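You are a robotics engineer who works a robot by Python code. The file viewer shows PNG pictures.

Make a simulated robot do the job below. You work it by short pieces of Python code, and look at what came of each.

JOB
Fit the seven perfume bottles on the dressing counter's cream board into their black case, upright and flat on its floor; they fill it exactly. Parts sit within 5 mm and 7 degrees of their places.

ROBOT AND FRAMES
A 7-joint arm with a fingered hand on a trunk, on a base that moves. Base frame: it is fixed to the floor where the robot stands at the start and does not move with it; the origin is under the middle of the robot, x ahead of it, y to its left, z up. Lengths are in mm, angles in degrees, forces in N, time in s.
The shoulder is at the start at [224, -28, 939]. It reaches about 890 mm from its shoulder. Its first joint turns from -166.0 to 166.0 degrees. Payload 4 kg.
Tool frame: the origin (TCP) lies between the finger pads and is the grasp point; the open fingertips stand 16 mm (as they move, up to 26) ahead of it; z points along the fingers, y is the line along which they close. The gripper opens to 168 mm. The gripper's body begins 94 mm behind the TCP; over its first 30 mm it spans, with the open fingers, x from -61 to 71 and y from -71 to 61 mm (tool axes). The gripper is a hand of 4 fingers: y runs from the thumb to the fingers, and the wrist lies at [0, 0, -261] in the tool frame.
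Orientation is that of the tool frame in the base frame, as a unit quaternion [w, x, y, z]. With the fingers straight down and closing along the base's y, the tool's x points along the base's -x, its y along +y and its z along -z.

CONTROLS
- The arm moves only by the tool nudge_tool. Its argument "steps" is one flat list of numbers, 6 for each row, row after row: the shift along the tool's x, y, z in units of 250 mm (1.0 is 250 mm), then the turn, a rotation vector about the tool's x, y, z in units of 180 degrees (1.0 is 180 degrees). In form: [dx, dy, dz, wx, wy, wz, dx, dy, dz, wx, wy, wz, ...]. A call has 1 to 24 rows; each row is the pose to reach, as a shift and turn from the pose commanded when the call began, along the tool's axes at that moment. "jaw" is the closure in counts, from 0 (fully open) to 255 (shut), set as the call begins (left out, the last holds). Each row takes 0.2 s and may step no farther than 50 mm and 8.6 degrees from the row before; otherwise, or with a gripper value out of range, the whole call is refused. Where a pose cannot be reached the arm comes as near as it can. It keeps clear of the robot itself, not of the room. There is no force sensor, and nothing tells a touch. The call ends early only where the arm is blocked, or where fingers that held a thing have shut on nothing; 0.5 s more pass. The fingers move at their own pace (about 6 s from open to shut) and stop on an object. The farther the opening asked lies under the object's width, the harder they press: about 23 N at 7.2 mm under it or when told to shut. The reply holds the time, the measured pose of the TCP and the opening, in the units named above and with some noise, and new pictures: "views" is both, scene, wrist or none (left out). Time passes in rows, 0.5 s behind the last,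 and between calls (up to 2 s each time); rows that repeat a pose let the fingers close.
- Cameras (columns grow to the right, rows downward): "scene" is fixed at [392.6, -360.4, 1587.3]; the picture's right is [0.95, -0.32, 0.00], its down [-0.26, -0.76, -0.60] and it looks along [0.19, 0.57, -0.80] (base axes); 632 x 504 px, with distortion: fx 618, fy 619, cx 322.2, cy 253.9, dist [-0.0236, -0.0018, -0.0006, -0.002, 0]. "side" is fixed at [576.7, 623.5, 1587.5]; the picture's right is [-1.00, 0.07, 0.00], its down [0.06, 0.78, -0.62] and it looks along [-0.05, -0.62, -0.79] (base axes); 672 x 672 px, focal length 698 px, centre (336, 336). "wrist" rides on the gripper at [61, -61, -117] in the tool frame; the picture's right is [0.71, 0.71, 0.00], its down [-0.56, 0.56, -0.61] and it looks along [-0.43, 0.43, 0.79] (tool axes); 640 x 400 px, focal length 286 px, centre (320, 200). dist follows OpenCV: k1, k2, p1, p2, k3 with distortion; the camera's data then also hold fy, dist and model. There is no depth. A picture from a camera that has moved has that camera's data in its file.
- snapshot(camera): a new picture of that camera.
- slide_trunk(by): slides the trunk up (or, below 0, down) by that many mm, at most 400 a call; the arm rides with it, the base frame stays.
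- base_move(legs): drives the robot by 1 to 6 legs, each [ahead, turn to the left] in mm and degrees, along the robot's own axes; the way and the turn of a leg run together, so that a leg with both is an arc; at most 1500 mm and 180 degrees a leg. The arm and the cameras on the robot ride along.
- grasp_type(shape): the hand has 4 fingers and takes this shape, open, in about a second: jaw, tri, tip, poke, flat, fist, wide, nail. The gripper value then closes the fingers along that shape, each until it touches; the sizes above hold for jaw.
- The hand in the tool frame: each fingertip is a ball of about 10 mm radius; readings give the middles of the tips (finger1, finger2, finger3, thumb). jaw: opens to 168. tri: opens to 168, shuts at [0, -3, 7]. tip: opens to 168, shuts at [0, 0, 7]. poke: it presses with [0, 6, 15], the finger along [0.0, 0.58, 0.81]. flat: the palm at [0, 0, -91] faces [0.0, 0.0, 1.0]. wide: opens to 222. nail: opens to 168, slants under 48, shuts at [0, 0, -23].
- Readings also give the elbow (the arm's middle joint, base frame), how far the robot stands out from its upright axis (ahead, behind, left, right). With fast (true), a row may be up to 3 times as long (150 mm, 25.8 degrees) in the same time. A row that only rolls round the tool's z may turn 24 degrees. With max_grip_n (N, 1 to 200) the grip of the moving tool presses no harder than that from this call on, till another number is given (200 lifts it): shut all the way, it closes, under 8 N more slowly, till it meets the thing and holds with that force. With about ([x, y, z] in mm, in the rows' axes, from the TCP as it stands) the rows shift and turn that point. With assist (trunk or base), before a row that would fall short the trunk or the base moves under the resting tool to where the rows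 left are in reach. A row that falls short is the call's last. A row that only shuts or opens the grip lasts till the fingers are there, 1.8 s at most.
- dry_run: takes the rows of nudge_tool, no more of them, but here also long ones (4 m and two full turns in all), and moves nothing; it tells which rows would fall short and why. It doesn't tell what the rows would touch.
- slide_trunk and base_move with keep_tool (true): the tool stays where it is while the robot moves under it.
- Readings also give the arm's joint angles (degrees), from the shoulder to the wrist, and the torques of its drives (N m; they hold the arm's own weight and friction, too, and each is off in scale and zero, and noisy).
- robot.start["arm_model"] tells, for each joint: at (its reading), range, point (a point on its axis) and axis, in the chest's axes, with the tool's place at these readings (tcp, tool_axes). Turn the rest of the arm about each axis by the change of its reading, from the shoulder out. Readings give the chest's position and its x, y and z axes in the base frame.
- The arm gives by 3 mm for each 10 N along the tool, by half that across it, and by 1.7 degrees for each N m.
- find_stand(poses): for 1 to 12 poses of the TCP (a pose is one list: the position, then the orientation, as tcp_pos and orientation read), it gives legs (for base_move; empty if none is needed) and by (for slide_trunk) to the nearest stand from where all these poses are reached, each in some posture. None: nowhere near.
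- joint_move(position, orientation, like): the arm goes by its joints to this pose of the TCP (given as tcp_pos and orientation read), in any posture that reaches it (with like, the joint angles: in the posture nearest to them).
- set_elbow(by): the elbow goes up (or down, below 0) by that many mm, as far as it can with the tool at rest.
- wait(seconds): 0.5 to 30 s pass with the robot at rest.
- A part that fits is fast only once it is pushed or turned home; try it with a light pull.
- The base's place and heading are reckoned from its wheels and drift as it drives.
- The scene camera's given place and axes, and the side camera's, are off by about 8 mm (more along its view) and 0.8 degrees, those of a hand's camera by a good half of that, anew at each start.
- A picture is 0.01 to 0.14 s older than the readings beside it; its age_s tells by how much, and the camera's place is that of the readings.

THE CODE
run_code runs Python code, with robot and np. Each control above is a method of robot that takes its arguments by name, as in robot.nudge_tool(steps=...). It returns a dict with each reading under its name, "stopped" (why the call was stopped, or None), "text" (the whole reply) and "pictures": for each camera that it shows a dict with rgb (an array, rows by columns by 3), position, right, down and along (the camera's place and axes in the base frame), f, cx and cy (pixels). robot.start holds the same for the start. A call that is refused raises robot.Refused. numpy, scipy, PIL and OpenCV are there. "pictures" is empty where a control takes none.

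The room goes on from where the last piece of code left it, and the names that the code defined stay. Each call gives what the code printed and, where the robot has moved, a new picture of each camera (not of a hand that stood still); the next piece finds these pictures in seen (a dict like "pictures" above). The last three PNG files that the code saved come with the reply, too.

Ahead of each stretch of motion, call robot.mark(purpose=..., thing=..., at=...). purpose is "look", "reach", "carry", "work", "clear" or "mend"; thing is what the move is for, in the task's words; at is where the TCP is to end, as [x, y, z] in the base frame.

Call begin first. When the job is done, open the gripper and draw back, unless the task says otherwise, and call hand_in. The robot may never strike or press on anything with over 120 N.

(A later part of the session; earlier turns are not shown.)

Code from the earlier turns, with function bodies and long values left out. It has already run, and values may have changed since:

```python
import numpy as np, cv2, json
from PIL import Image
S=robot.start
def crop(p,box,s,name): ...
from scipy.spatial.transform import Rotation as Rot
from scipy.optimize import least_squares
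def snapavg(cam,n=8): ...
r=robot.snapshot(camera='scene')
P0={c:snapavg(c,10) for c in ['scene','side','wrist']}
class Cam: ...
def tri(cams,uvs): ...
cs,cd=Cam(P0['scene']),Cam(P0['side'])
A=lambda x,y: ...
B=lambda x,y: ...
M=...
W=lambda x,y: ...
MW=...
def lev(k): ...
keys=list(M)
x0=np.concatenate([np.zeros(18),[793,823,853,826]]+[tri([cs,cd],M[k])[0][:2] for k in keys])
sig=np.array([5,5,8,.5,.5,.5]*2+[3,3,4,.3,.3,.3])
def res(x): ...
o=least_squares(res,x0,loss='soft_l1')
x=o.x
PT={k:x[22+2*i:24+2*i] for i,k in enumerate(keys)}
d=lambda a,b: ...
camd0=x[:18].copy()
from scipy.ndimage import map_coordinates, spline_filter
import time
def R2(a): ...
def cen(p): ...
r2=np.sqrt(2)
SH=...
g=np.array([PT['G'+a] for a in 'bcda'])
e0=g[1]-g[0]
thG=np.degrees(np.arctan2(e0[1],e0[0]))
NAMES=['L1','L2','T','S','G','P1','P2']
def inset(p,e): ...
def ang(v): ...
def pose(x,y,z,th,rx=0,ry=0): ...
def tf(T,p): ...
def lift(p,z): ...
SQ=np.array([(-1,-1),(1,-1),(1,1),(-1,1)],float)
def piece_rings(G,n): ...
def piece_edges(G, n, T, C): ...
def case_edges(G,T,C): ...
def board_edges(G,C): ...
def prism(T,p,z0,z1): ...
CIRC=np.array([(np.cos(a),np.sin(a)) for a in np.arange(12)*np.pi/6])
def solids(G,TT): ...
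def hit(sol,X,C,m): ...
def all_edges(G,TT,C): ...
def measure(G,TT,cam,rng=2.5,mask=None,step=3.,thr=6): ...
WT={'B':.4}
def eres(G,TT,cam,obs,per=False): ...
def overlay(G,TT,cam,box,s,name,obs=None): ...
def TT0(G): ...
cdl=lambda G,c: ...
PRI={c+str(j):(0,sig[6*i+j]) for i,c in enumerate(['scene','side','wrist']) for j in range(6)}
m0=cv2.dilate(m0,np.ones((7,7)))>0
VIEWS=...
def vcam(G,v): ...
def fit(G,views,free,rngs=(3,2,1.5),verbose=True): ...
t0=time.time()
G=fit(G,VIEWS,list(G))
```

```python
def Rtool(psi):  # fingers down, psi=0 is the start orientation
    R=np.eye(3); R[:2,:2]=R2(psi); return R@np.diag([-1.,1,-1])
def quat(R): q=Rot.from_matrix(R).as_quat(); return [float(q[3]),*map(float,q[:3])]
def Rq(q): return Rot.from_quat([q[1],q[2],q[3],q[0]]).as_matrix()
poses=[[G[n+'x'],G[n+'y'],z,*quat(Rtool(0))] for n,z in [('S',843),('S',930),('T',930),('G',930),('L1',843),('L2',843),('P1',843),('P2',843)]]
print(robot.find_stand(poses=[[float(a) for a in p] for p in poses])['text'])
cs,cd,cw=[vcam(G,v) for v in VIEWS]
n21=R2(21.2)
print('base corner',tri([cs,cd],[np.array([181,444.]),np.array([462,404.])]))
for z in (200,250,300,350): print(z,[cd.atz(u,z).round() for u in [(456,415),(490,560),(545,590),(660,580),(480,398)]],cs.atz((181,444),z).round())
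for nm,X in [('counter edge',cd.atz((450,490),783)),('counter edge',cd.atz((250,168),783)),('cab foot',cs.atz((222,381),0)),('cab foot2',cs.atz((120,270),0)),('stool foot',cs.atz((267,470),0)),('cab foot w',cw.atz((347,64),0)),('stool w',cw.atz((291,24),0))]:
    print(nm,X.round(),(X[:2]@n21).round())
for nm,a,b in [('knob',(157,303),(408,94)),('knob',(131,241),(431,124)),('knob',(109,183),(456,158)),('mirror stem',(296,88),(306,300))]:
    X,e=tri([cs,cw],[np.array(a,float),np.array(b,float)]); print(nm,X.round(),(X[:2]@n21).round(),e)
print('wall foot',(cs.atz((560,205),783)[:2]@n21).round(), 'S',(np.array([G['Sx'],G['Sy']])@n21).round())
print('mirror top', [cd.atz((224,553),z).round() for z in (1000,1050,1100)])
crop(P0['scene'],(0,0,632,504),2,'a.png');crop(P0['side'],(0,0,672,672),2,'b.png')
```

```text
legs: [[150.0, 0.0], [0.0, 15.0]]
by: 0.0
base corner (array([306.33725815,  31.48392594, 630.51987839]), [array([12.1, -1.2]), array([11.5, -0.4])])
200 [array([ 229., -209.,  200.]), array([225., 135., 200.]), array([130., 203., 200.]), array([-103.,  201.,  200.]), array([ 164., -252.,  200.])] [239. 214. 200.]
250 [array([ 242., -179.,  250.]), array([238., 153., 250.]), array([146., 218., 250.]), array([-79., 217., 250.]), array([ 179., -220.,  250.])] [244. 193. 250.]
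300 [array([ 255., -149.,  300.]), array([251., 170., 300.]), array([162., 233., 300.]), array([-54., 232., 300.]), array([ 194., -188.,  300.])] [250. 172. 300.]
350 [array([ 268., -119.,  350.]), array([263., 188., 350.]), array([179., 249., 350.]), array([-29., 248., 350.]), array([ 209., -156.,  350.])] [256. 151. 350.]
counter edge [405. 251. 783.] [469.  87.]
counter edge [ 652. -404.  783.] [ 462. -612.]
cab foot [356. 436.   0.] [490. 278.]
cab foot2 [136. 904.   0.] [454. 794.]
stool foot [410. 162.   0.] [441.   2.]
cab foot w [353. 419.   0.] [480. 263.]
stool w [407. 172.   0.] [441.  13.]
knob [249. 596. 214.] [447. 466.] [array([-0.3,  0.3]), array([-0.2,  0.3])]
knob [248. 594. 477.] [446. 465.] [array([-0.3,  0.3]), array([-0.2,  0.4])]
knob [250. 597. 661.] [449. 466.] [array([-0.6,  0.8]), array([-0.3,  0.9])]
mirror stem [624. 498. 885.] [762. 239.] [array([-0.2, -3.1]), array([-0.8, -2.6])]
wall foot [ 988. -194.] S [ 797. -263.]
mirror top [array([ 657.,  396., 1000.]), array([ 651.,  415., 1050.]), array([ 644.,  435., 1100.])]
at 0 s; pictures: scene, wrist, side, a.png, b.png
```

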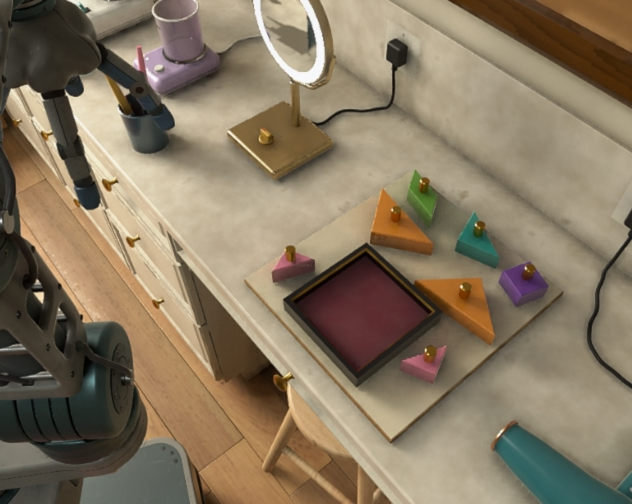

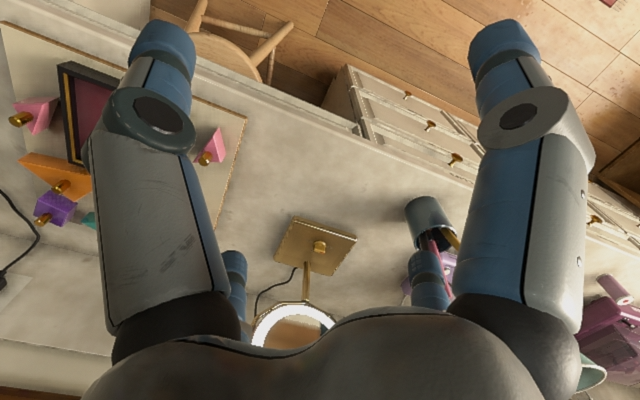

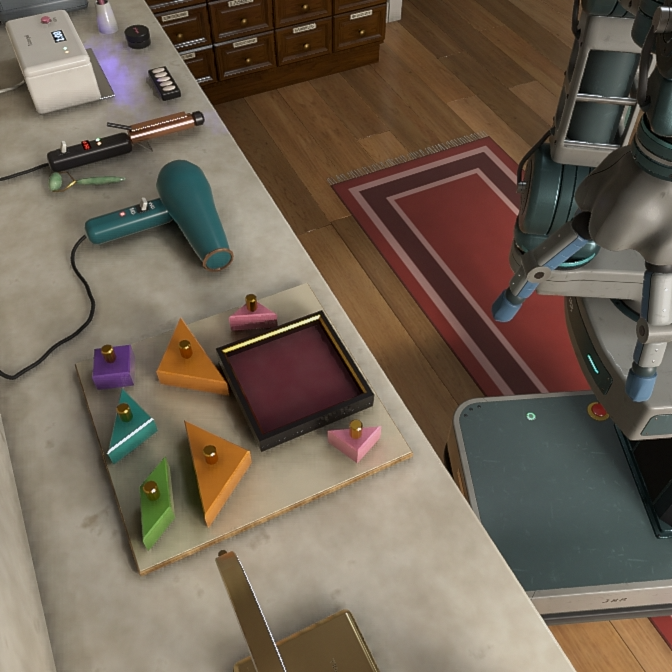

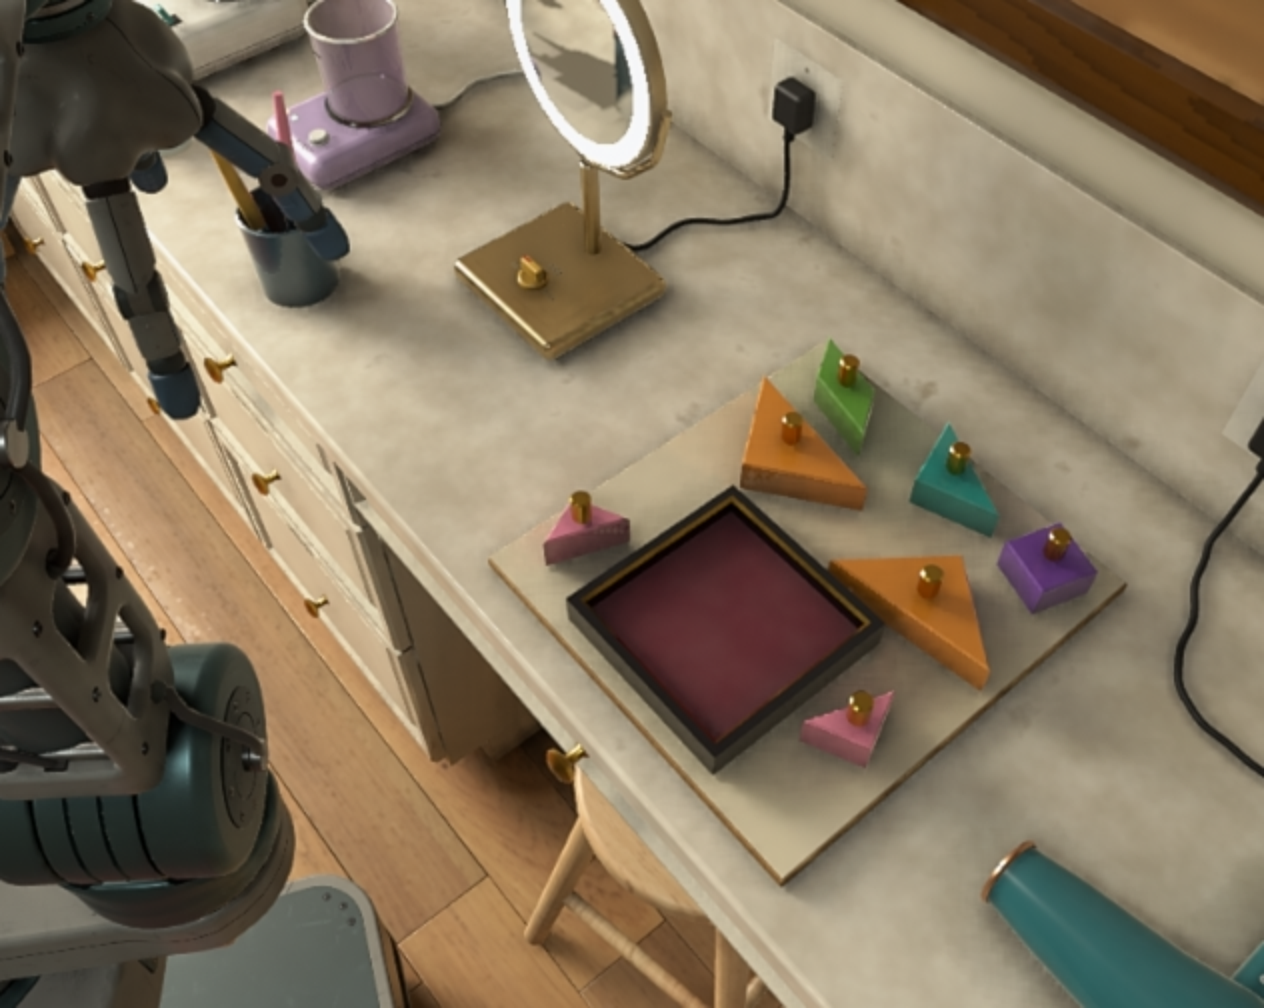

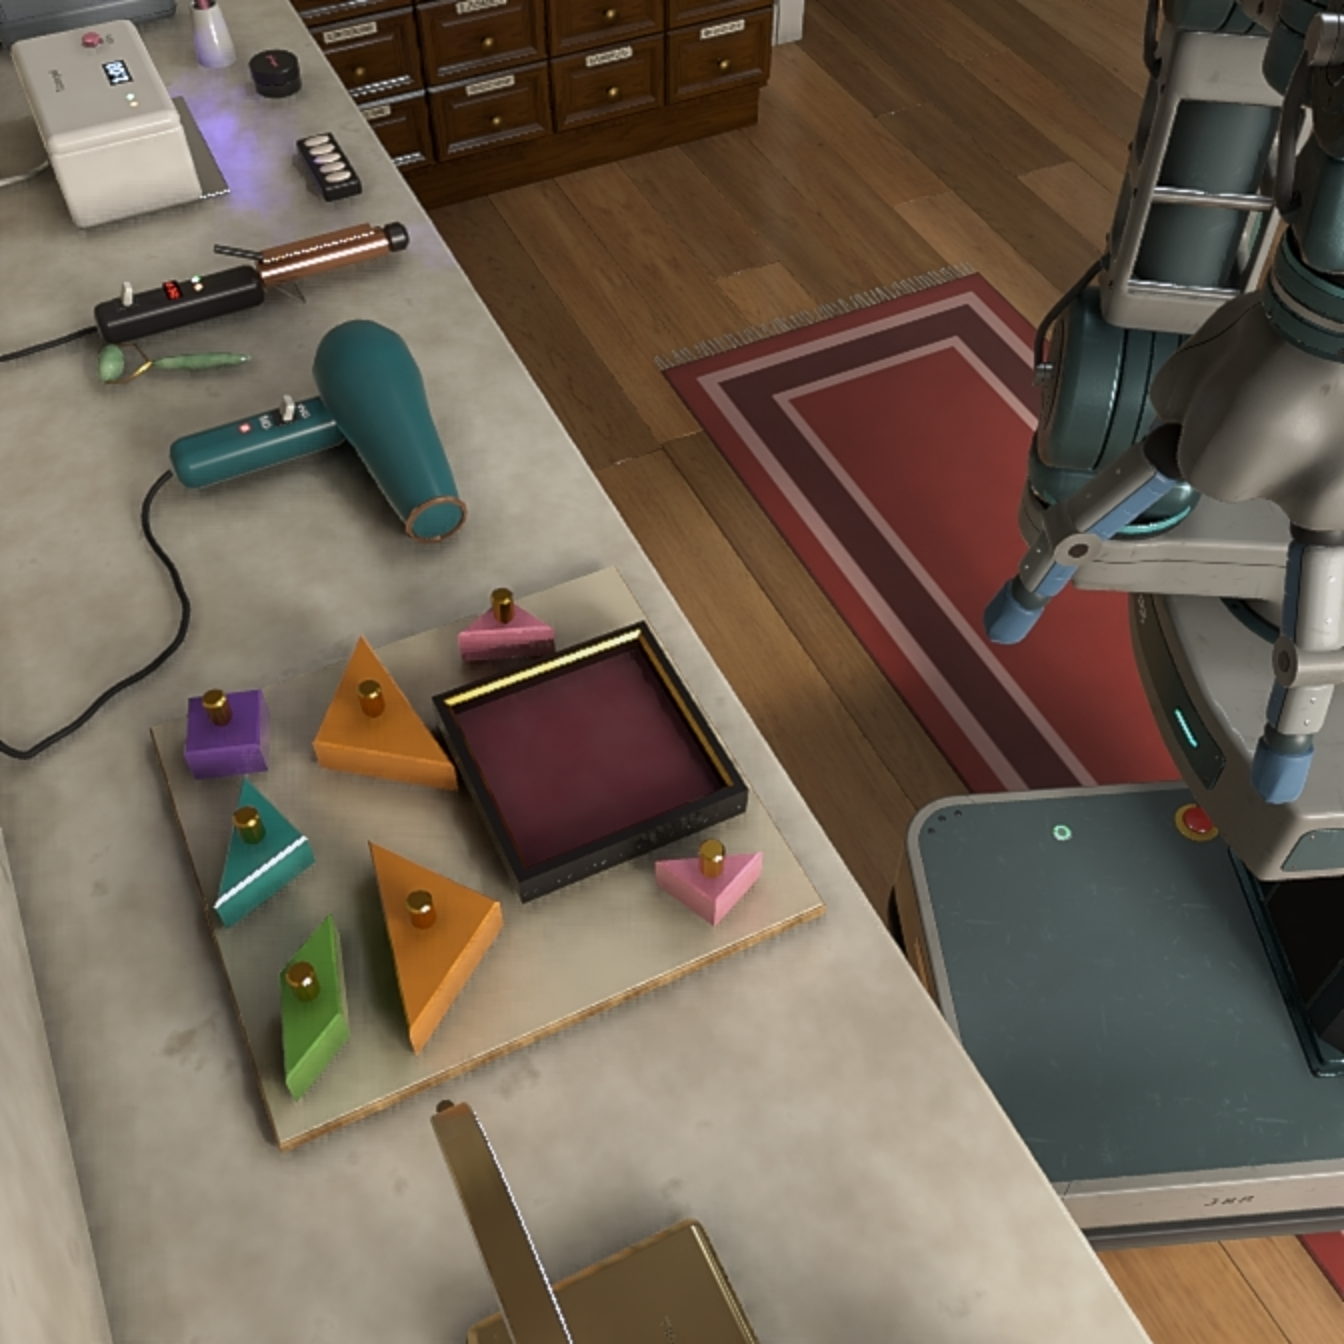

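```python
def line3(c1,a1,b1,c2,a2,b2):
    n=np.cross(c2.ray(a2),c2.ray(b2)); out=[]
    for u in (a1,b1):
        d=c1.ray(u); out.append(c1.C+d*(n@(c2.C-c1.C))/(n@d))
    return out
for nm,L in [('rung',line3(cs,(285,450),(357,497),cw,(267,35),(202,18))),('leg1',line3(cs,(267,468),(292,412),cw,(290,25),(254,58))),('leg2',line3(cs,(365,468),(367,503),cw,(202,0),(191,30)))]:
    print(nm,[(np.r_[X[:2]@n21,X[2]]).round() for X in L])
print('knob',[np.r_[cs.atz((280,383),z)[:2]@n21,z].round() for z in (680,710)])
print('base front', [cs.atz((201,490),z).round() for z in (60,150,200)],[cd.atz((445,455),z).round() for z in (60,150,200)])
AM=S['arm_model']
def fk(q,chp,chR):
    T=np.eye(4)
    for i in range(7):
        R=Rot.from_rotvec(np.radians(q[i]-AM['at'][i])*np.array(AM['axis'][i])).as_matrix(); p=np.array(AM['point'][i])
        Ti=np.eye(4);Ti[:3,:3]=R;Ti[:3,3]=p-R@p; T=T@Ti
    return chp+chR@tf(T,np.array(AM['tcp'])),chR@T[:3,:3]@np.array(AM['tool_axes']).T
chp0=np.array(S['chest position']);chR0=np.array(S['chest axes']).T
print(fk(AM['at'],chp0,chR0))
def ik(p,R,chp,chR,q0):
    rg=np.array(AM['range'])
    def f(q):
        a,b=fk(q,chp,chR); return np.r_[a-p,Rot.from_matrix(b@R.T).as_rotvec()*300,(q-q0)*.003]
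    o=least_squares(f,q0,bounds=(rg[:,0],rg[:,1])); return o.x.round(),np.abs(o.fun[:6]).max().round(1)
Tb=pose(108.2,17.1,0,18)
for n in NAMES+['k']:
    print(n,[ik(np.array([G[n+'x'],G[n+'y'],z]),Rtool(18),tf(Tb,chp0),Tb[:3,:3]@chR0,np.array([9,-10,20,70,0,80,60.])) for z in (843,920)])
```

```text
rung [array([478., -38., 170.]), array([ 464., -284.,  512.])]
leg1 [array([446.,  12., -17.]), array([509., -37., 342.])]
leg2 [array([ 549., -221.,  340.]), array([ 536., -252.,  209.])]
knob [array([ 450., -108.,  680.]), array([ 443., -120.,  710.])]
base front [array([247., 145.,  60.]), array([256., 116., 150.]), array([261.,  99., 200.])] [array([ 242., -182.,   60.]), array([ 262., -135.,  150.]), array([ 273., -108.,  200.])]
(array([ 286.87743,  221.40863, 1104.58633]), array([[-9.99904670e-01,  3.07200000e-05,  1.10014600e-02],
       [-2.38000000e-06,  1.00000024e+00,  2.30003000e-03],
       [-1.10014600e-02,  2.29976000e-03, -9.99904910e-01]]))
L1 [(array([ 29., -39.,  30.,  94.,  -0.,  57., -79.]), np.float64(0.0)), (array([ 27., -38.,  23.,  87.,  -0.,  70., -80.]), np.float64(0.0))]
L2 [(array([ 42., -34.,  30.,  92.,  -0.,  57., -98.]), np.float64(0.0)), (array([ 40., -32.,  24.,  85.,  -0.,  70., -98.]), np.float64(0.0))]
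T [(array([ 27., -25.,  46.,  65.,  -0.,  69., -93.]), np.float64(0.0)), (array([ 20.,  -8.,  54.,  36., -59.,  90., -44.]), np.float64(0.0))]
S [(array([  31.,  -19.,   52.,   55.,   -0.,   73., -103.]), np.float64(0.0)), (array([ 22.,  -2.,  54.,  36., -36.,  90., -75.]), np.float64(0.0))]
G [(array([ 20., -29.,  44.,  69.,  -0.,  67., -81.]), np.float64(0.0)), (array([ 18., -27.,  39.,  61.,  -0.,  79., -82.]), np.float64(0.0))]
P1 [(array([ 32., -59.,   1., 134.,  -0.,  45., -63.]), np.float64(0.0)), (array([ 31., -58.,  -8., 126.,  -0.,  62., -64.]), np.float64(0.0))]
P2 [(array([  54.,  -41.,   16.,  114.,   -0.,   50., -103.]), np.float64(0.0)), (array([  53.,  -40.,    8.,  108.,   -0.,   64., -104.]), np.float64(0.0))]
k [(array([ 45., -50.,   8., 126.,  -0.,  47., -85.]), np.float64(0.0)), (array([ 44., -49.,  -1., 119.,  -0.,  62., -86.]), np.float64(0.0))]
at 0 s; pictures: none, as the robot has not moved
```

```python
robot.mark(purpose='reach',thing='perfume bottles on the cream board',at=[326,321,1103])
r=robot.base_move(legs=[[112,18]]); print(r['text'])
print({a:b for a,b in r['pictures']['scene'].items() if a!='rgb'})
```

```text
time_s: 1.6
tcp_pos: [326.9, 320.7, 1103.2]
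orientation: [-0.002, -0.156, 0.988, 0.002]
gripper_width: 167.9
shape: jaw
fingertips: [[92.7, -0.3, 7.6], [-0.4, 93.0, 7.0], [-93.1, 1.1, 7.1], [-0.3, -92.5, 6.3]]
joint angles: [9.1, -84.5, -12.7, 93.4, -2.7, 99.0, -11.9]
joint torques: [0.03, 0.28, -5.22, -6.32, 0.05, -0.03, -0.12]
elbow: [328.0, 36.8, 1281.2]
trunk travel left (down, up): [-503.0, 87.0]
robot x, y, heading: [108.4, 16.6, 17.8]
stands out: [406.0, 259.0, 326.0, 267.0]
chest position: [119.8, 21.3, 1021.1]
chest axes: [[0.9516, 0.307, -0.0132], [-0.307, 0.9517, -0.0001], [0.0125, 0.0042, 0.9999]]
{'position': array([ 392.6, -360.4, 1587.3]), 'right': array([ 0.9461, -0.3237,  0.    ]), 'down': array([-0.2589, -0.7565, -0.6006]), 'along': array([ 0.1944,  0.5683, -0.7995]), 'f': 618.0, 'cx': 322.2, 'cy': 253.9, 'fy': 619.0, 'dist': array([-0.0236, -0.0018, -0.0006, -0.002 ,  0.    ]), 'model': 'radial', 'age_s': 0.043}
at 2 s; pictures: scene, wrist, side
```

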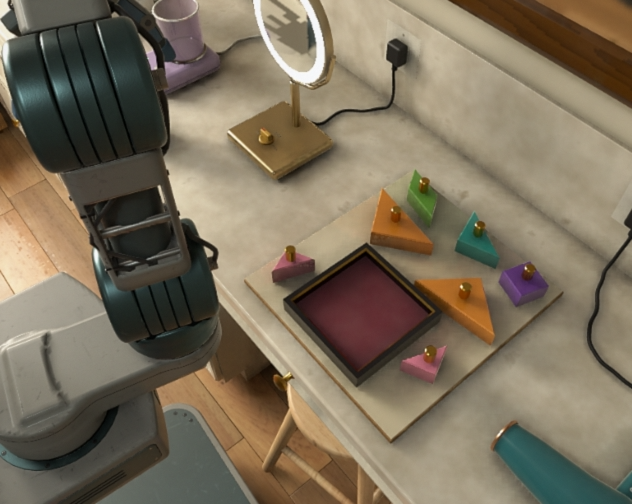

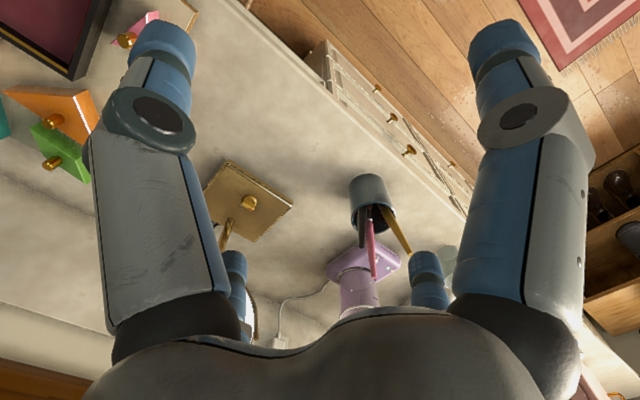

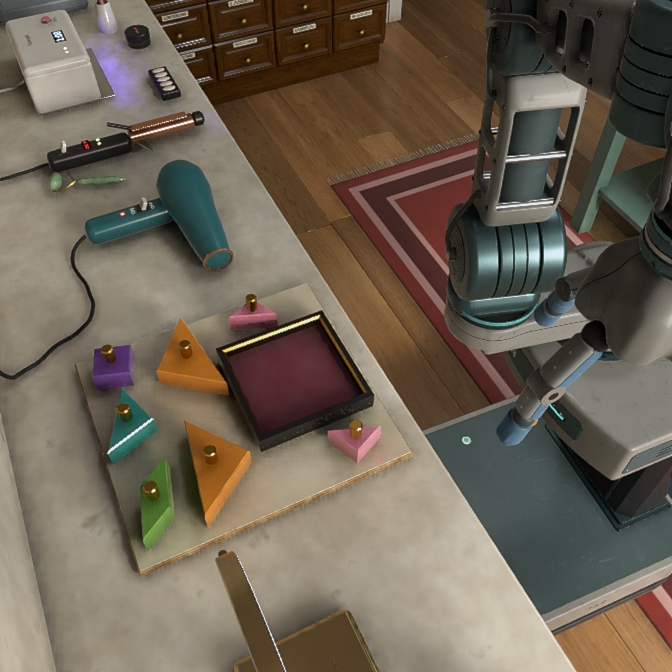

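```python
for i in range(4):
    p=robot.snapshot(camera='wrist')['pictures']['wrist']; print(p['position'],p['right'],p['along'],p['age_s'])
CMD={'p':np.array(r['tcp_pos'],float),'R':Rq(r['orientation'])}
def psi_of(R): return (ang(R[:2,1])-90+180)%360-180
def tilt_of(R): return np.degrees([R[0,2],R[1,2]])
print(psi_of(CMD['R']),tilt_of(CMD['R']))
def mkrows(PS,RS):
    rows=[]
    for p,R in zip(PS,RS):
        rows+=list(CMD['R'].T@(p-CMD['p'])/250)+list(Rot.from_matrix(CMD['R'].T@R).as_rotvec()/np.pi)
    return [float(v) for v in rows]
def plan(way,R1=None,vmax=35,wmax=7.5,rad=25,rot=(0,1),nmin=1):
    # polyline with rounded corners, eased timing; the turn runs over the part 'rot' of the way
    P=[CMD['p']]+[np.array(w,float) for w in way]; R1=CMD['R'] if R1 is None else R1
    pts=[P[0]]
    for i in range(1,len(P)-1):
        a,b=P[i-1]-P[i],P[i+1]-P[i]; la,lb=np.linalg.norm(a),np.linalg.norm(b)
        A_=P[i]+a/la*min(rad,la*.5); B_=P[i]+b/lb*min(rad,lb*.5)
        pts+=[(1-t)**2*A_+2*t*(1-t)*P[i]+t*t*B_ for t in np.linspace(0,1,15)]
    pts=np.array(pts+[P[-1]]); s=np.r_[0,np.cumsum(np.linalg.norm(np.diff(pts,axis=0),axis=1)+1e-9)]
    rv=Rot.from_matrix(R1@CMD['R'].T).as_rotvec(); an=np.degrees(np.linalg.norm(rv))
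    f=np.linspace(0,1,400); g=np.clip((f-rot[0])/(rot[1]-rot[0]),0,1)
    c=np.r_[0,np.cumsum(np.maximum(np.diff(f)*s[-1]/vmax,np.diff(g)*an/wmax))]
    n=max(nmin,int(np.ceil(c[-1]+min(2,c[-1]*.6))))
    k=np.arange(n)+.5; v=np.minimum(1,np.minimum(k,n-k)/2); u=np.cumsum(v)/v.sum()
    ff=np.interp(u*c[-1],c,f); gg=np.interp(ff,f,g)
    return [np.array([np.interp(a*s[-1],s,pts[:,j]) for j in range(3)]) for a in ff],[Rot.from_rotvec(rv*b).as_matrix()@CMD['R'] for b in gg]
LOG=[]
def show(r):
    R=Rq(r['orientation'])
    print('t',r['time_s'],'stop',r['stopped'],'tcp',r['tcp_pos'],'cmd',CMD['p'].round(1),'psi %.2f/%.2f'%(psi_of(R),psi_of(CMD['R'])),'tilt',tilt_of(R).round(2),'w',r['gripper_width'],'\n tips',r['fingertips'],'\n q',r['joint angles'],'tq',r['joint torques'],'trunk',r['trunk travel left (down, up)'])
def run(PS,RS,**kw):
    global last
    r=robot.nudge_tool(steps=mkrows(PS,RS),**kw); CMD['p'],CMD['R']=PS[-1].copy(),RS[-1].copy()
    LOG.append((dict(CMD),r)); last=r; show(r)
    if r['stopped']: print(r['text'])
    return r
def jaw(w): return int(round(255*(1-w/168)))
PS,RS=plan([(630,190,960)],Rtool(10),vmax=42)
print(len(PS),robot.dry_run(steps=mkrows(PS,RS))['text'])
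PS2=[np.array([G[n+'x'],G[n+'y'],z]) for n in NAMES+['k'] for z in (910,843)]
print(robot.dry_run(steps=mkrows(PS2,[Rtool(10)]*len(PS2)))['text'])
```

```text
[ 290.3  243.2 1220.1] [-0.8894  0.457   0.0051] [ 0.2771  0.5479 -0.7894] 0.033
[ 290.3  243.2 1220.1] [-0.8894  0.457   0.0051] [ 0.2771  0.5479 -0.7894] 0.033
[ 290.3  243.2 1220.1] [-0.8894  0.457   0.0051] [ 0.2771  0.5479 -0.7894] 0.033
[ 290.3  243.2 1220.1] [-0.8894  0.457   0.0051] [ 0.2771  0.5479 -0.7894] 0.033
17.944817370592773 [-0.2620576   0.19058735]
11 every row is in reach
fingertips at the last pose, as now bent (base frame): [[536.0, 172.0, 952.0], [612.0, 280.0, 952.0], [720.0, 204.0, 952.0], [644.0, 97.0, 952.0]]
every row is in reach
fingertips at the last pose, as now bent (base frame): [[500.0, 59.0, 835.0], [576.0, 167.0, 835.0], [683.0, 91.0, 835.0], [608.0, -16.0, 835.0]]
at 2 s; pictures: scene, wrist, side
```

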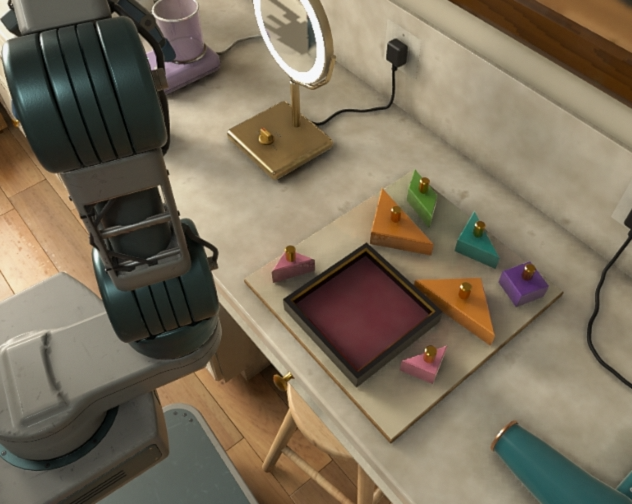

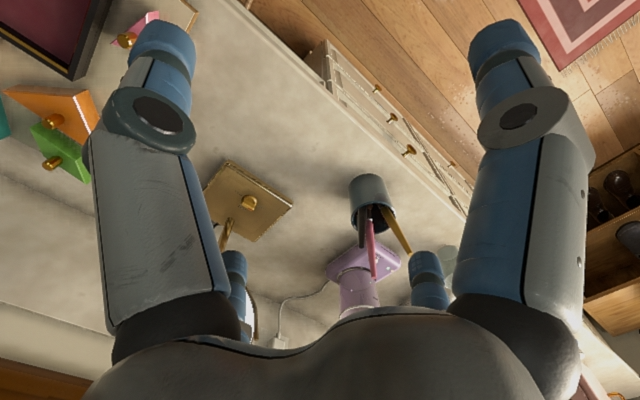

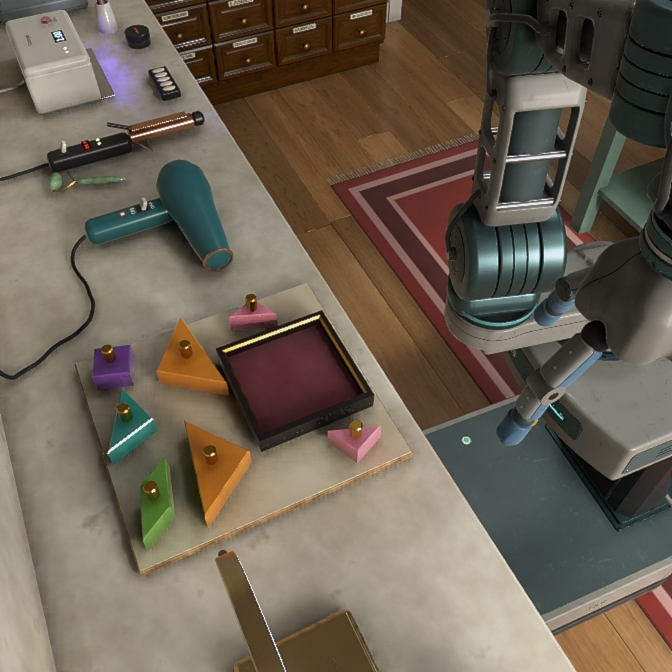

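```python
W1=snapavg('wrist',4)
robot.mark(purpose='reach',thing='large orange perfume bottle (left)',at=[697,207,845])
r=run(*plan([(630,205,965)],Rtool(10),vmax=40),jaw=jaw(95))
V2={c:snapavg(c,4) for c in ['wrist','scene','side']}; V2['r']=r
crop(V2['wrist'],(0,0,640,400),2,'a.png')
```

```text
t 4.3 stop None tcp [631.5, 203.7, 965.6] cmd [630. 205. 965.] psi 10.21/10.00 tilt [0.11 0.01] w 94.5 
 tips [[56.3, 0.1, 6.8], [0.0, 57.5, 7.5], [-57.2, 0.0, 7.4], [0.2, -57.3, 7.5]] 
 q [36.1, -54.7, 9.4, 95.8, 1.2, 74.0, -64.7] tq [-0.1, -0.34, -10.56, -6.53, 0.06, -0.09, -0.12] trunk [-503.0, 87.0]
at 4 s; pictures: scene, wrist, side, a.png
```

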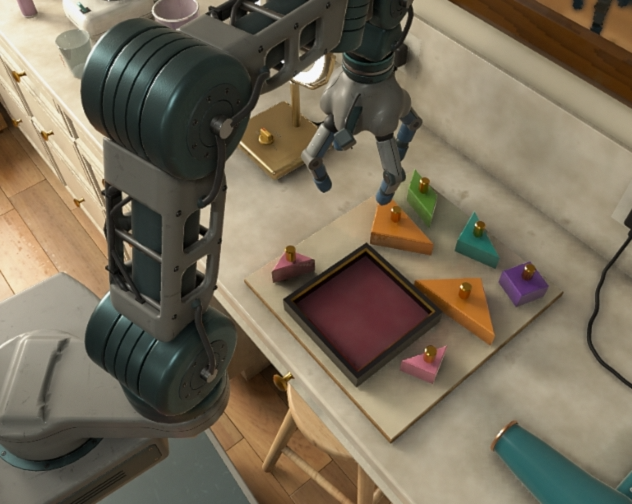

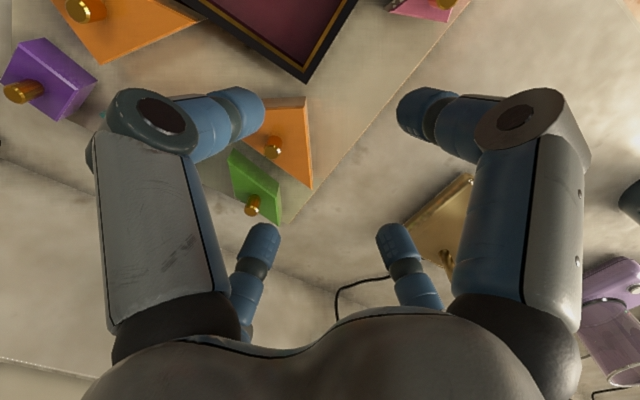

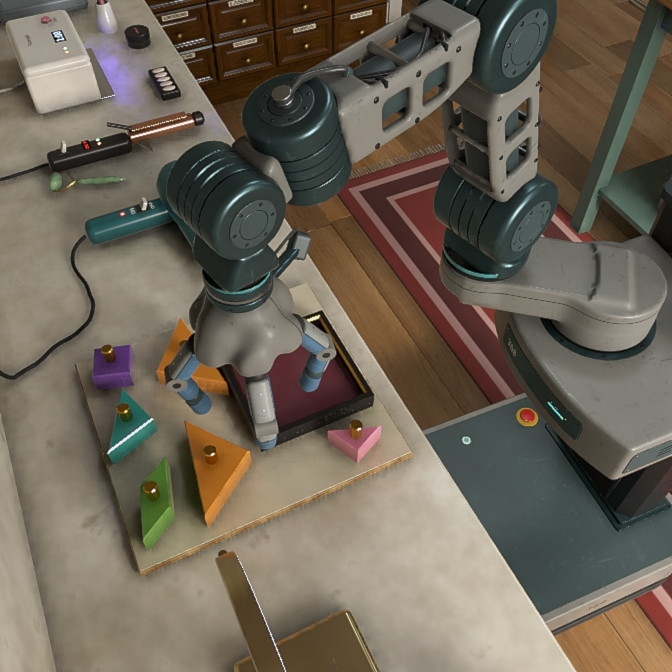

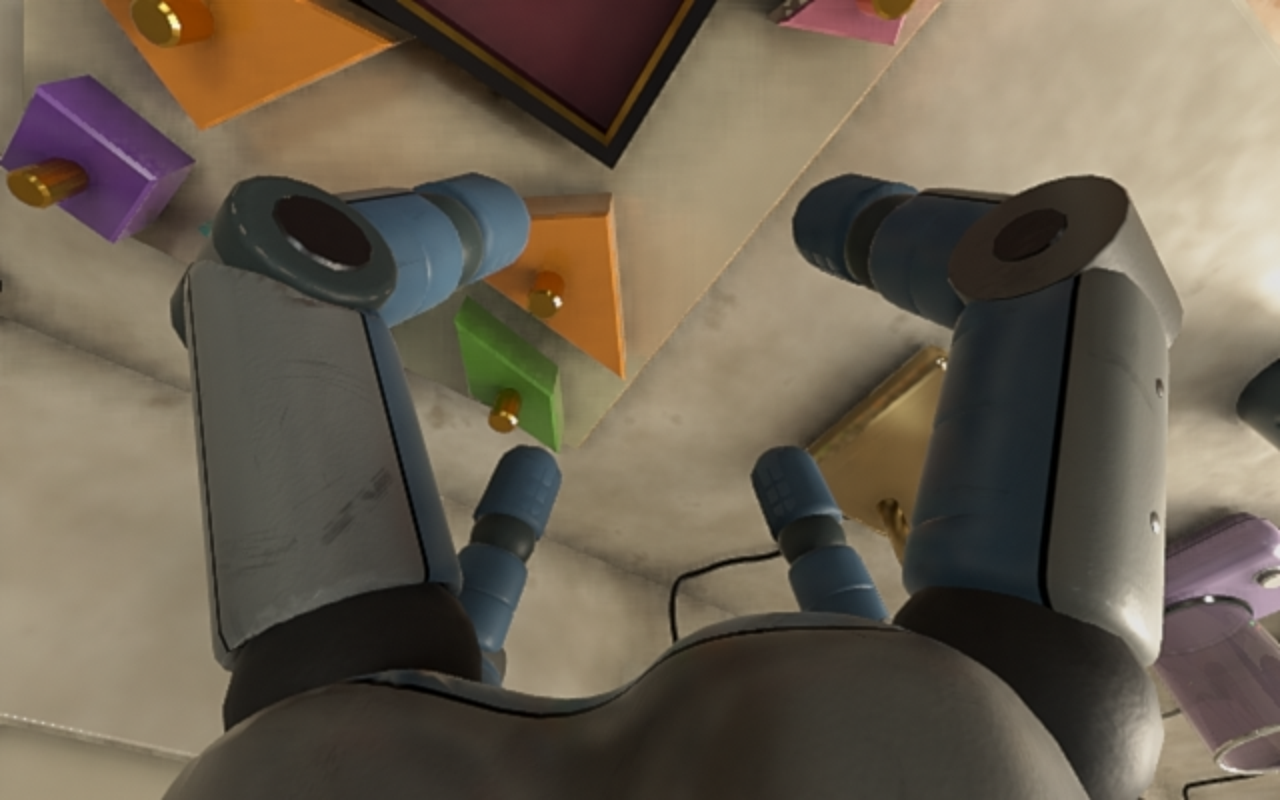

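```python
def Ttool(r):
    T=np.eye(4);T[:3,:3]=Rq(r['orientation']);T[:3,3]=r['tcp_pos'];return T
def finger_pts(tip):
    tip=np.array(tip,float); rad=np.linalg.norm(tip[:2]); u=np.round(tip[:2]/rad); 
    b=np.array([38.,-97]); l1=np.hypot(37,59); l2=48.5; d=np.array([rad,tip[2]])-b; D=np.linalg.norm(d)
    a=(l1**2-l2**2+D**2)/(2*D); h=np.sqrt(max(0,l1**2-a*a)); m=b+d/D*a+np.array([d[1],-d[0]])/D*h
    return np.array([*(u*b[0]),b[1]]),np.array([*(u*m[0]),m[1]]),tip
def hand_mask(cam,r,wrist):
    T=Ttool(r); m=np.zeros(cam.p['rgb'].shape[:2],np.uint8); balls=[]
    for t in r['fingertips']:
        b,mi,t=finger_pts(t)
        balls+=[(b+(mi-b)*s,15+3*s) for s in np.linspace(0,1,10)]+[(mi+(t-mi)*s,15-3*s) for s in np.linspace(0,1,10)]
    if not wrist:
        balls+=[(np.array([0,0,-125.]),62)]+[(np.array([0,0,-z]),55) for z in range(160,300,20)]+[(np.array([61,-61,-117.])*[s,s,1]-[0,0,60*(1-s)],22) for s in np.linspace(.4,1,5)]
    for c,ra in balls:
        c=tf(T,c); d=c-cam.C; D=np.linalg.norm(d); d/=D; e1=np.cross(d,cam.R[1]);e1/=np.linalg.norm(e1);e2=np.cross(d,e1)
        X=c+(CIRC[:,:1]*e1+CIRC[:,1:]*e2)*ra/np.sqrt(1-(ra/D)**2)
        if ((X-cam.C)@cam.R[2]).min()<3: continue
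        cv2.fillConvexPoly(m,cam.proj(X).round().astype(np.int32),1)
    if wrist: m[300:,60:620]=1
    return cv2.dilate(m,np.ones((5,5)))>0
def addview(p,r,TT,c='wrist',sp=.5,sr=.15):
    v=dict(c=c,p=p,TT=TT,r=r)
    if c=='wrist':
        v['id']='v%d_'%len([k for k in G if k.startswith('v')])
        for j in range(6): G[v['id']+str(j)]=0.; PRI[v['id']+str(j)]=(0,sp if j<3 else sr)
    v['mask']=hand_mask(vcam(G,v),r,c=='wrist'); return v
def ov(v,box,s,name,tips=True):
    cam=vcam(G,v); overlay(G,v['TT'](G),cam,box,s,name,v.get('obs'))
    im=np.array(Image.open(name)); T=Ttool(v['r'])
    if tips:
      for t in v['r']['fingertips']:
        c=tf(T,np.array(t)); d=c-cam.C; d/=np.linalg.norm(d); e1=np.cross(d,cam.R[1]);e1/=np.linalg.norm(e1);e2=np.cross(d,e1)
        a=np.linspace(0,2*np.pi,40)[:,None]; uv=cam.proj(c+10*(np.cos(a)*e1+np.sin(a)*e2))
        cv2.polylines(im,[((uv-box[:2]+.5)*s).astype(np.int32)],True,(255,0,0),1,cv2.LINE_AA)
    mk=cv2.resize(v['mask'][box[1]:box[3],box[0]:box[2]].astype(np.uint8),None,fx=s,fy=s,interpolation=cv2.INTER_NEAREST)
    cv2.drawContours(im,cv2.findContours(mk,cv2.RETR_LIST,cv2.CHAIN_APPROX_SIMPLE)[0],-1,(255,255,0),1)
    Image.fromarray(im).save(name)
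r1={'tcp_pos':[326.9,320.7,1103.2],'orientation':[-0.002,-0.156,0.988,0.002],'fingertips':S['fingertips']}
v0=addview(P0['wrist'],S,TT0,sp=2,sr=.25); v0['mask']=m0
v1=addview(W1,r1,TT0); v1['mask']=m0
v2=addview(V2['wrist'],V2['r'],TT0)
ids=lambda v:[v['id']+str(j) for j in range(6)]
def lock(v,rngs=(10,6,3)):
    global G
    old={k:PRI[k] for k in ids(v)}
    for j,k in enumerate(ids(v)): PRI[k]=(0,5 if j<3 else .5)
    G=fit(G,[v],ids(v),rngs); PRI.update(old)
lock(v1);lock(v2)
VIEWS=VIEWS[:2]+[v0,v1,v2]
G=fit(G,VIEWS,list(G),(2.5,1.5))
ov(v2,(0,0,640,400),2,'a.png')
ov(addview(V2['scene'],V2['r'],TT0,'scene'),(280,90,450,240),6,'b.png')
ov(addview(V2['side'],V2['r'],TT0,'side'),(150,300,350,470),6,'c.png')
```

```text
v6_0 -1.75±1.18, v6_1 -1.73±2.35, v6_2 0.37±1.38, v6_3 -0.25±0.19, v6_4 0.13±0.12, v6_5 -0.12±0.15 
med res [0.11]
v12_0 -5.25±0.44, v12_1 2.03±0.61, v12_2 0.95±0.38, v12_3 0.44±0.12, v12_4 0.18±0.08, v12_5 0.32±0.04 
med res [0.23]
zb 793.65±3.20, L 140.24±1.11, e 0.73±0.19, h 30.46±0.39, bev 1.02±0.29, hc 56.16±0.31, rc 7.65±0.08, ao 80.68±0.27, at 73.58±0.25, ai 70.78±0.26, hk 27.38±0.22, hg 24.23±0.34, hf 12.07±0.34, bx 669.39±2.45, by 109.74±2.54, bth 21.30±0.18, ba 178.00±0.63, bb 162.93±0.57, kx 590.93±2.37, ky 78.62±2.47, kth 21.34±0.16, L1x 693.83±2.48, L1y 207.78±2.58, L2x 732.78±2.50, L2y 44.93±2.57, Tx 803.19±2.62, Ty 139.88±2.65, Sx 834.49±2.67, Sy 44.87±2.68, Gx 760.08±2.58, Gy 249.70±2.66, P1x 517.01±2.35, P1y 186.18±2.47, P2x 644.76±2.44, P2y -31.20±2.53, L1th -256.44±0.21, L2th -60.79±0.22, Tth 85.89±0.41, Gth -80.95±0.29, Sth 4.38±0.44, P1th 1.32±0.41, P2th 180.74±0.61, scene0 -0.54±2.77, scene1 1.49±2.73, scene2 20.07±3.43, scene3 -0.19±0.11, scene4 -0.71±0.13, scene5 -0.41±0.13, side0 -0.90±2.96, side1 4.39±3.00, side2 0.45±3.36, side3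 0.14±0.09, side4 0.31±0.13, side5 0.09±0.13, wrist0 -0.85±2.25, wrist1 0.31±2.40, wrist2 -7.59±2.95, wrist3 0.26±0.13, wrist4 -0.17±0.13, wrist5 0.04±0.15, v0_0 1.26±1.28, v0_1 0.29±1.21, v0_2 -0.69±1.30, v0_3 0.03±0.14, v0_4 -0.02±0.13, v0_5 -0.05±0.13, v6_0 0.05±0.48, v6_1 0.02±0.48, v6_2 -0.04±0.48, v6_3 -0.05±0.11, v6_4 0.06±0.10, v6_5 -0.08±0.10, v12_0 -0.15±0.49, v12_1 -0.02±0.48, v12_2 -0.04±0.48, v12_3 0.10±0.12, v12_4 -0.09±0.11, v12_5 0.11±0.10 
med res [0.1, 0.12, 0.12, 0.12, 0.13]
at 4 s; pictures: a.png, b.png, c.png
```

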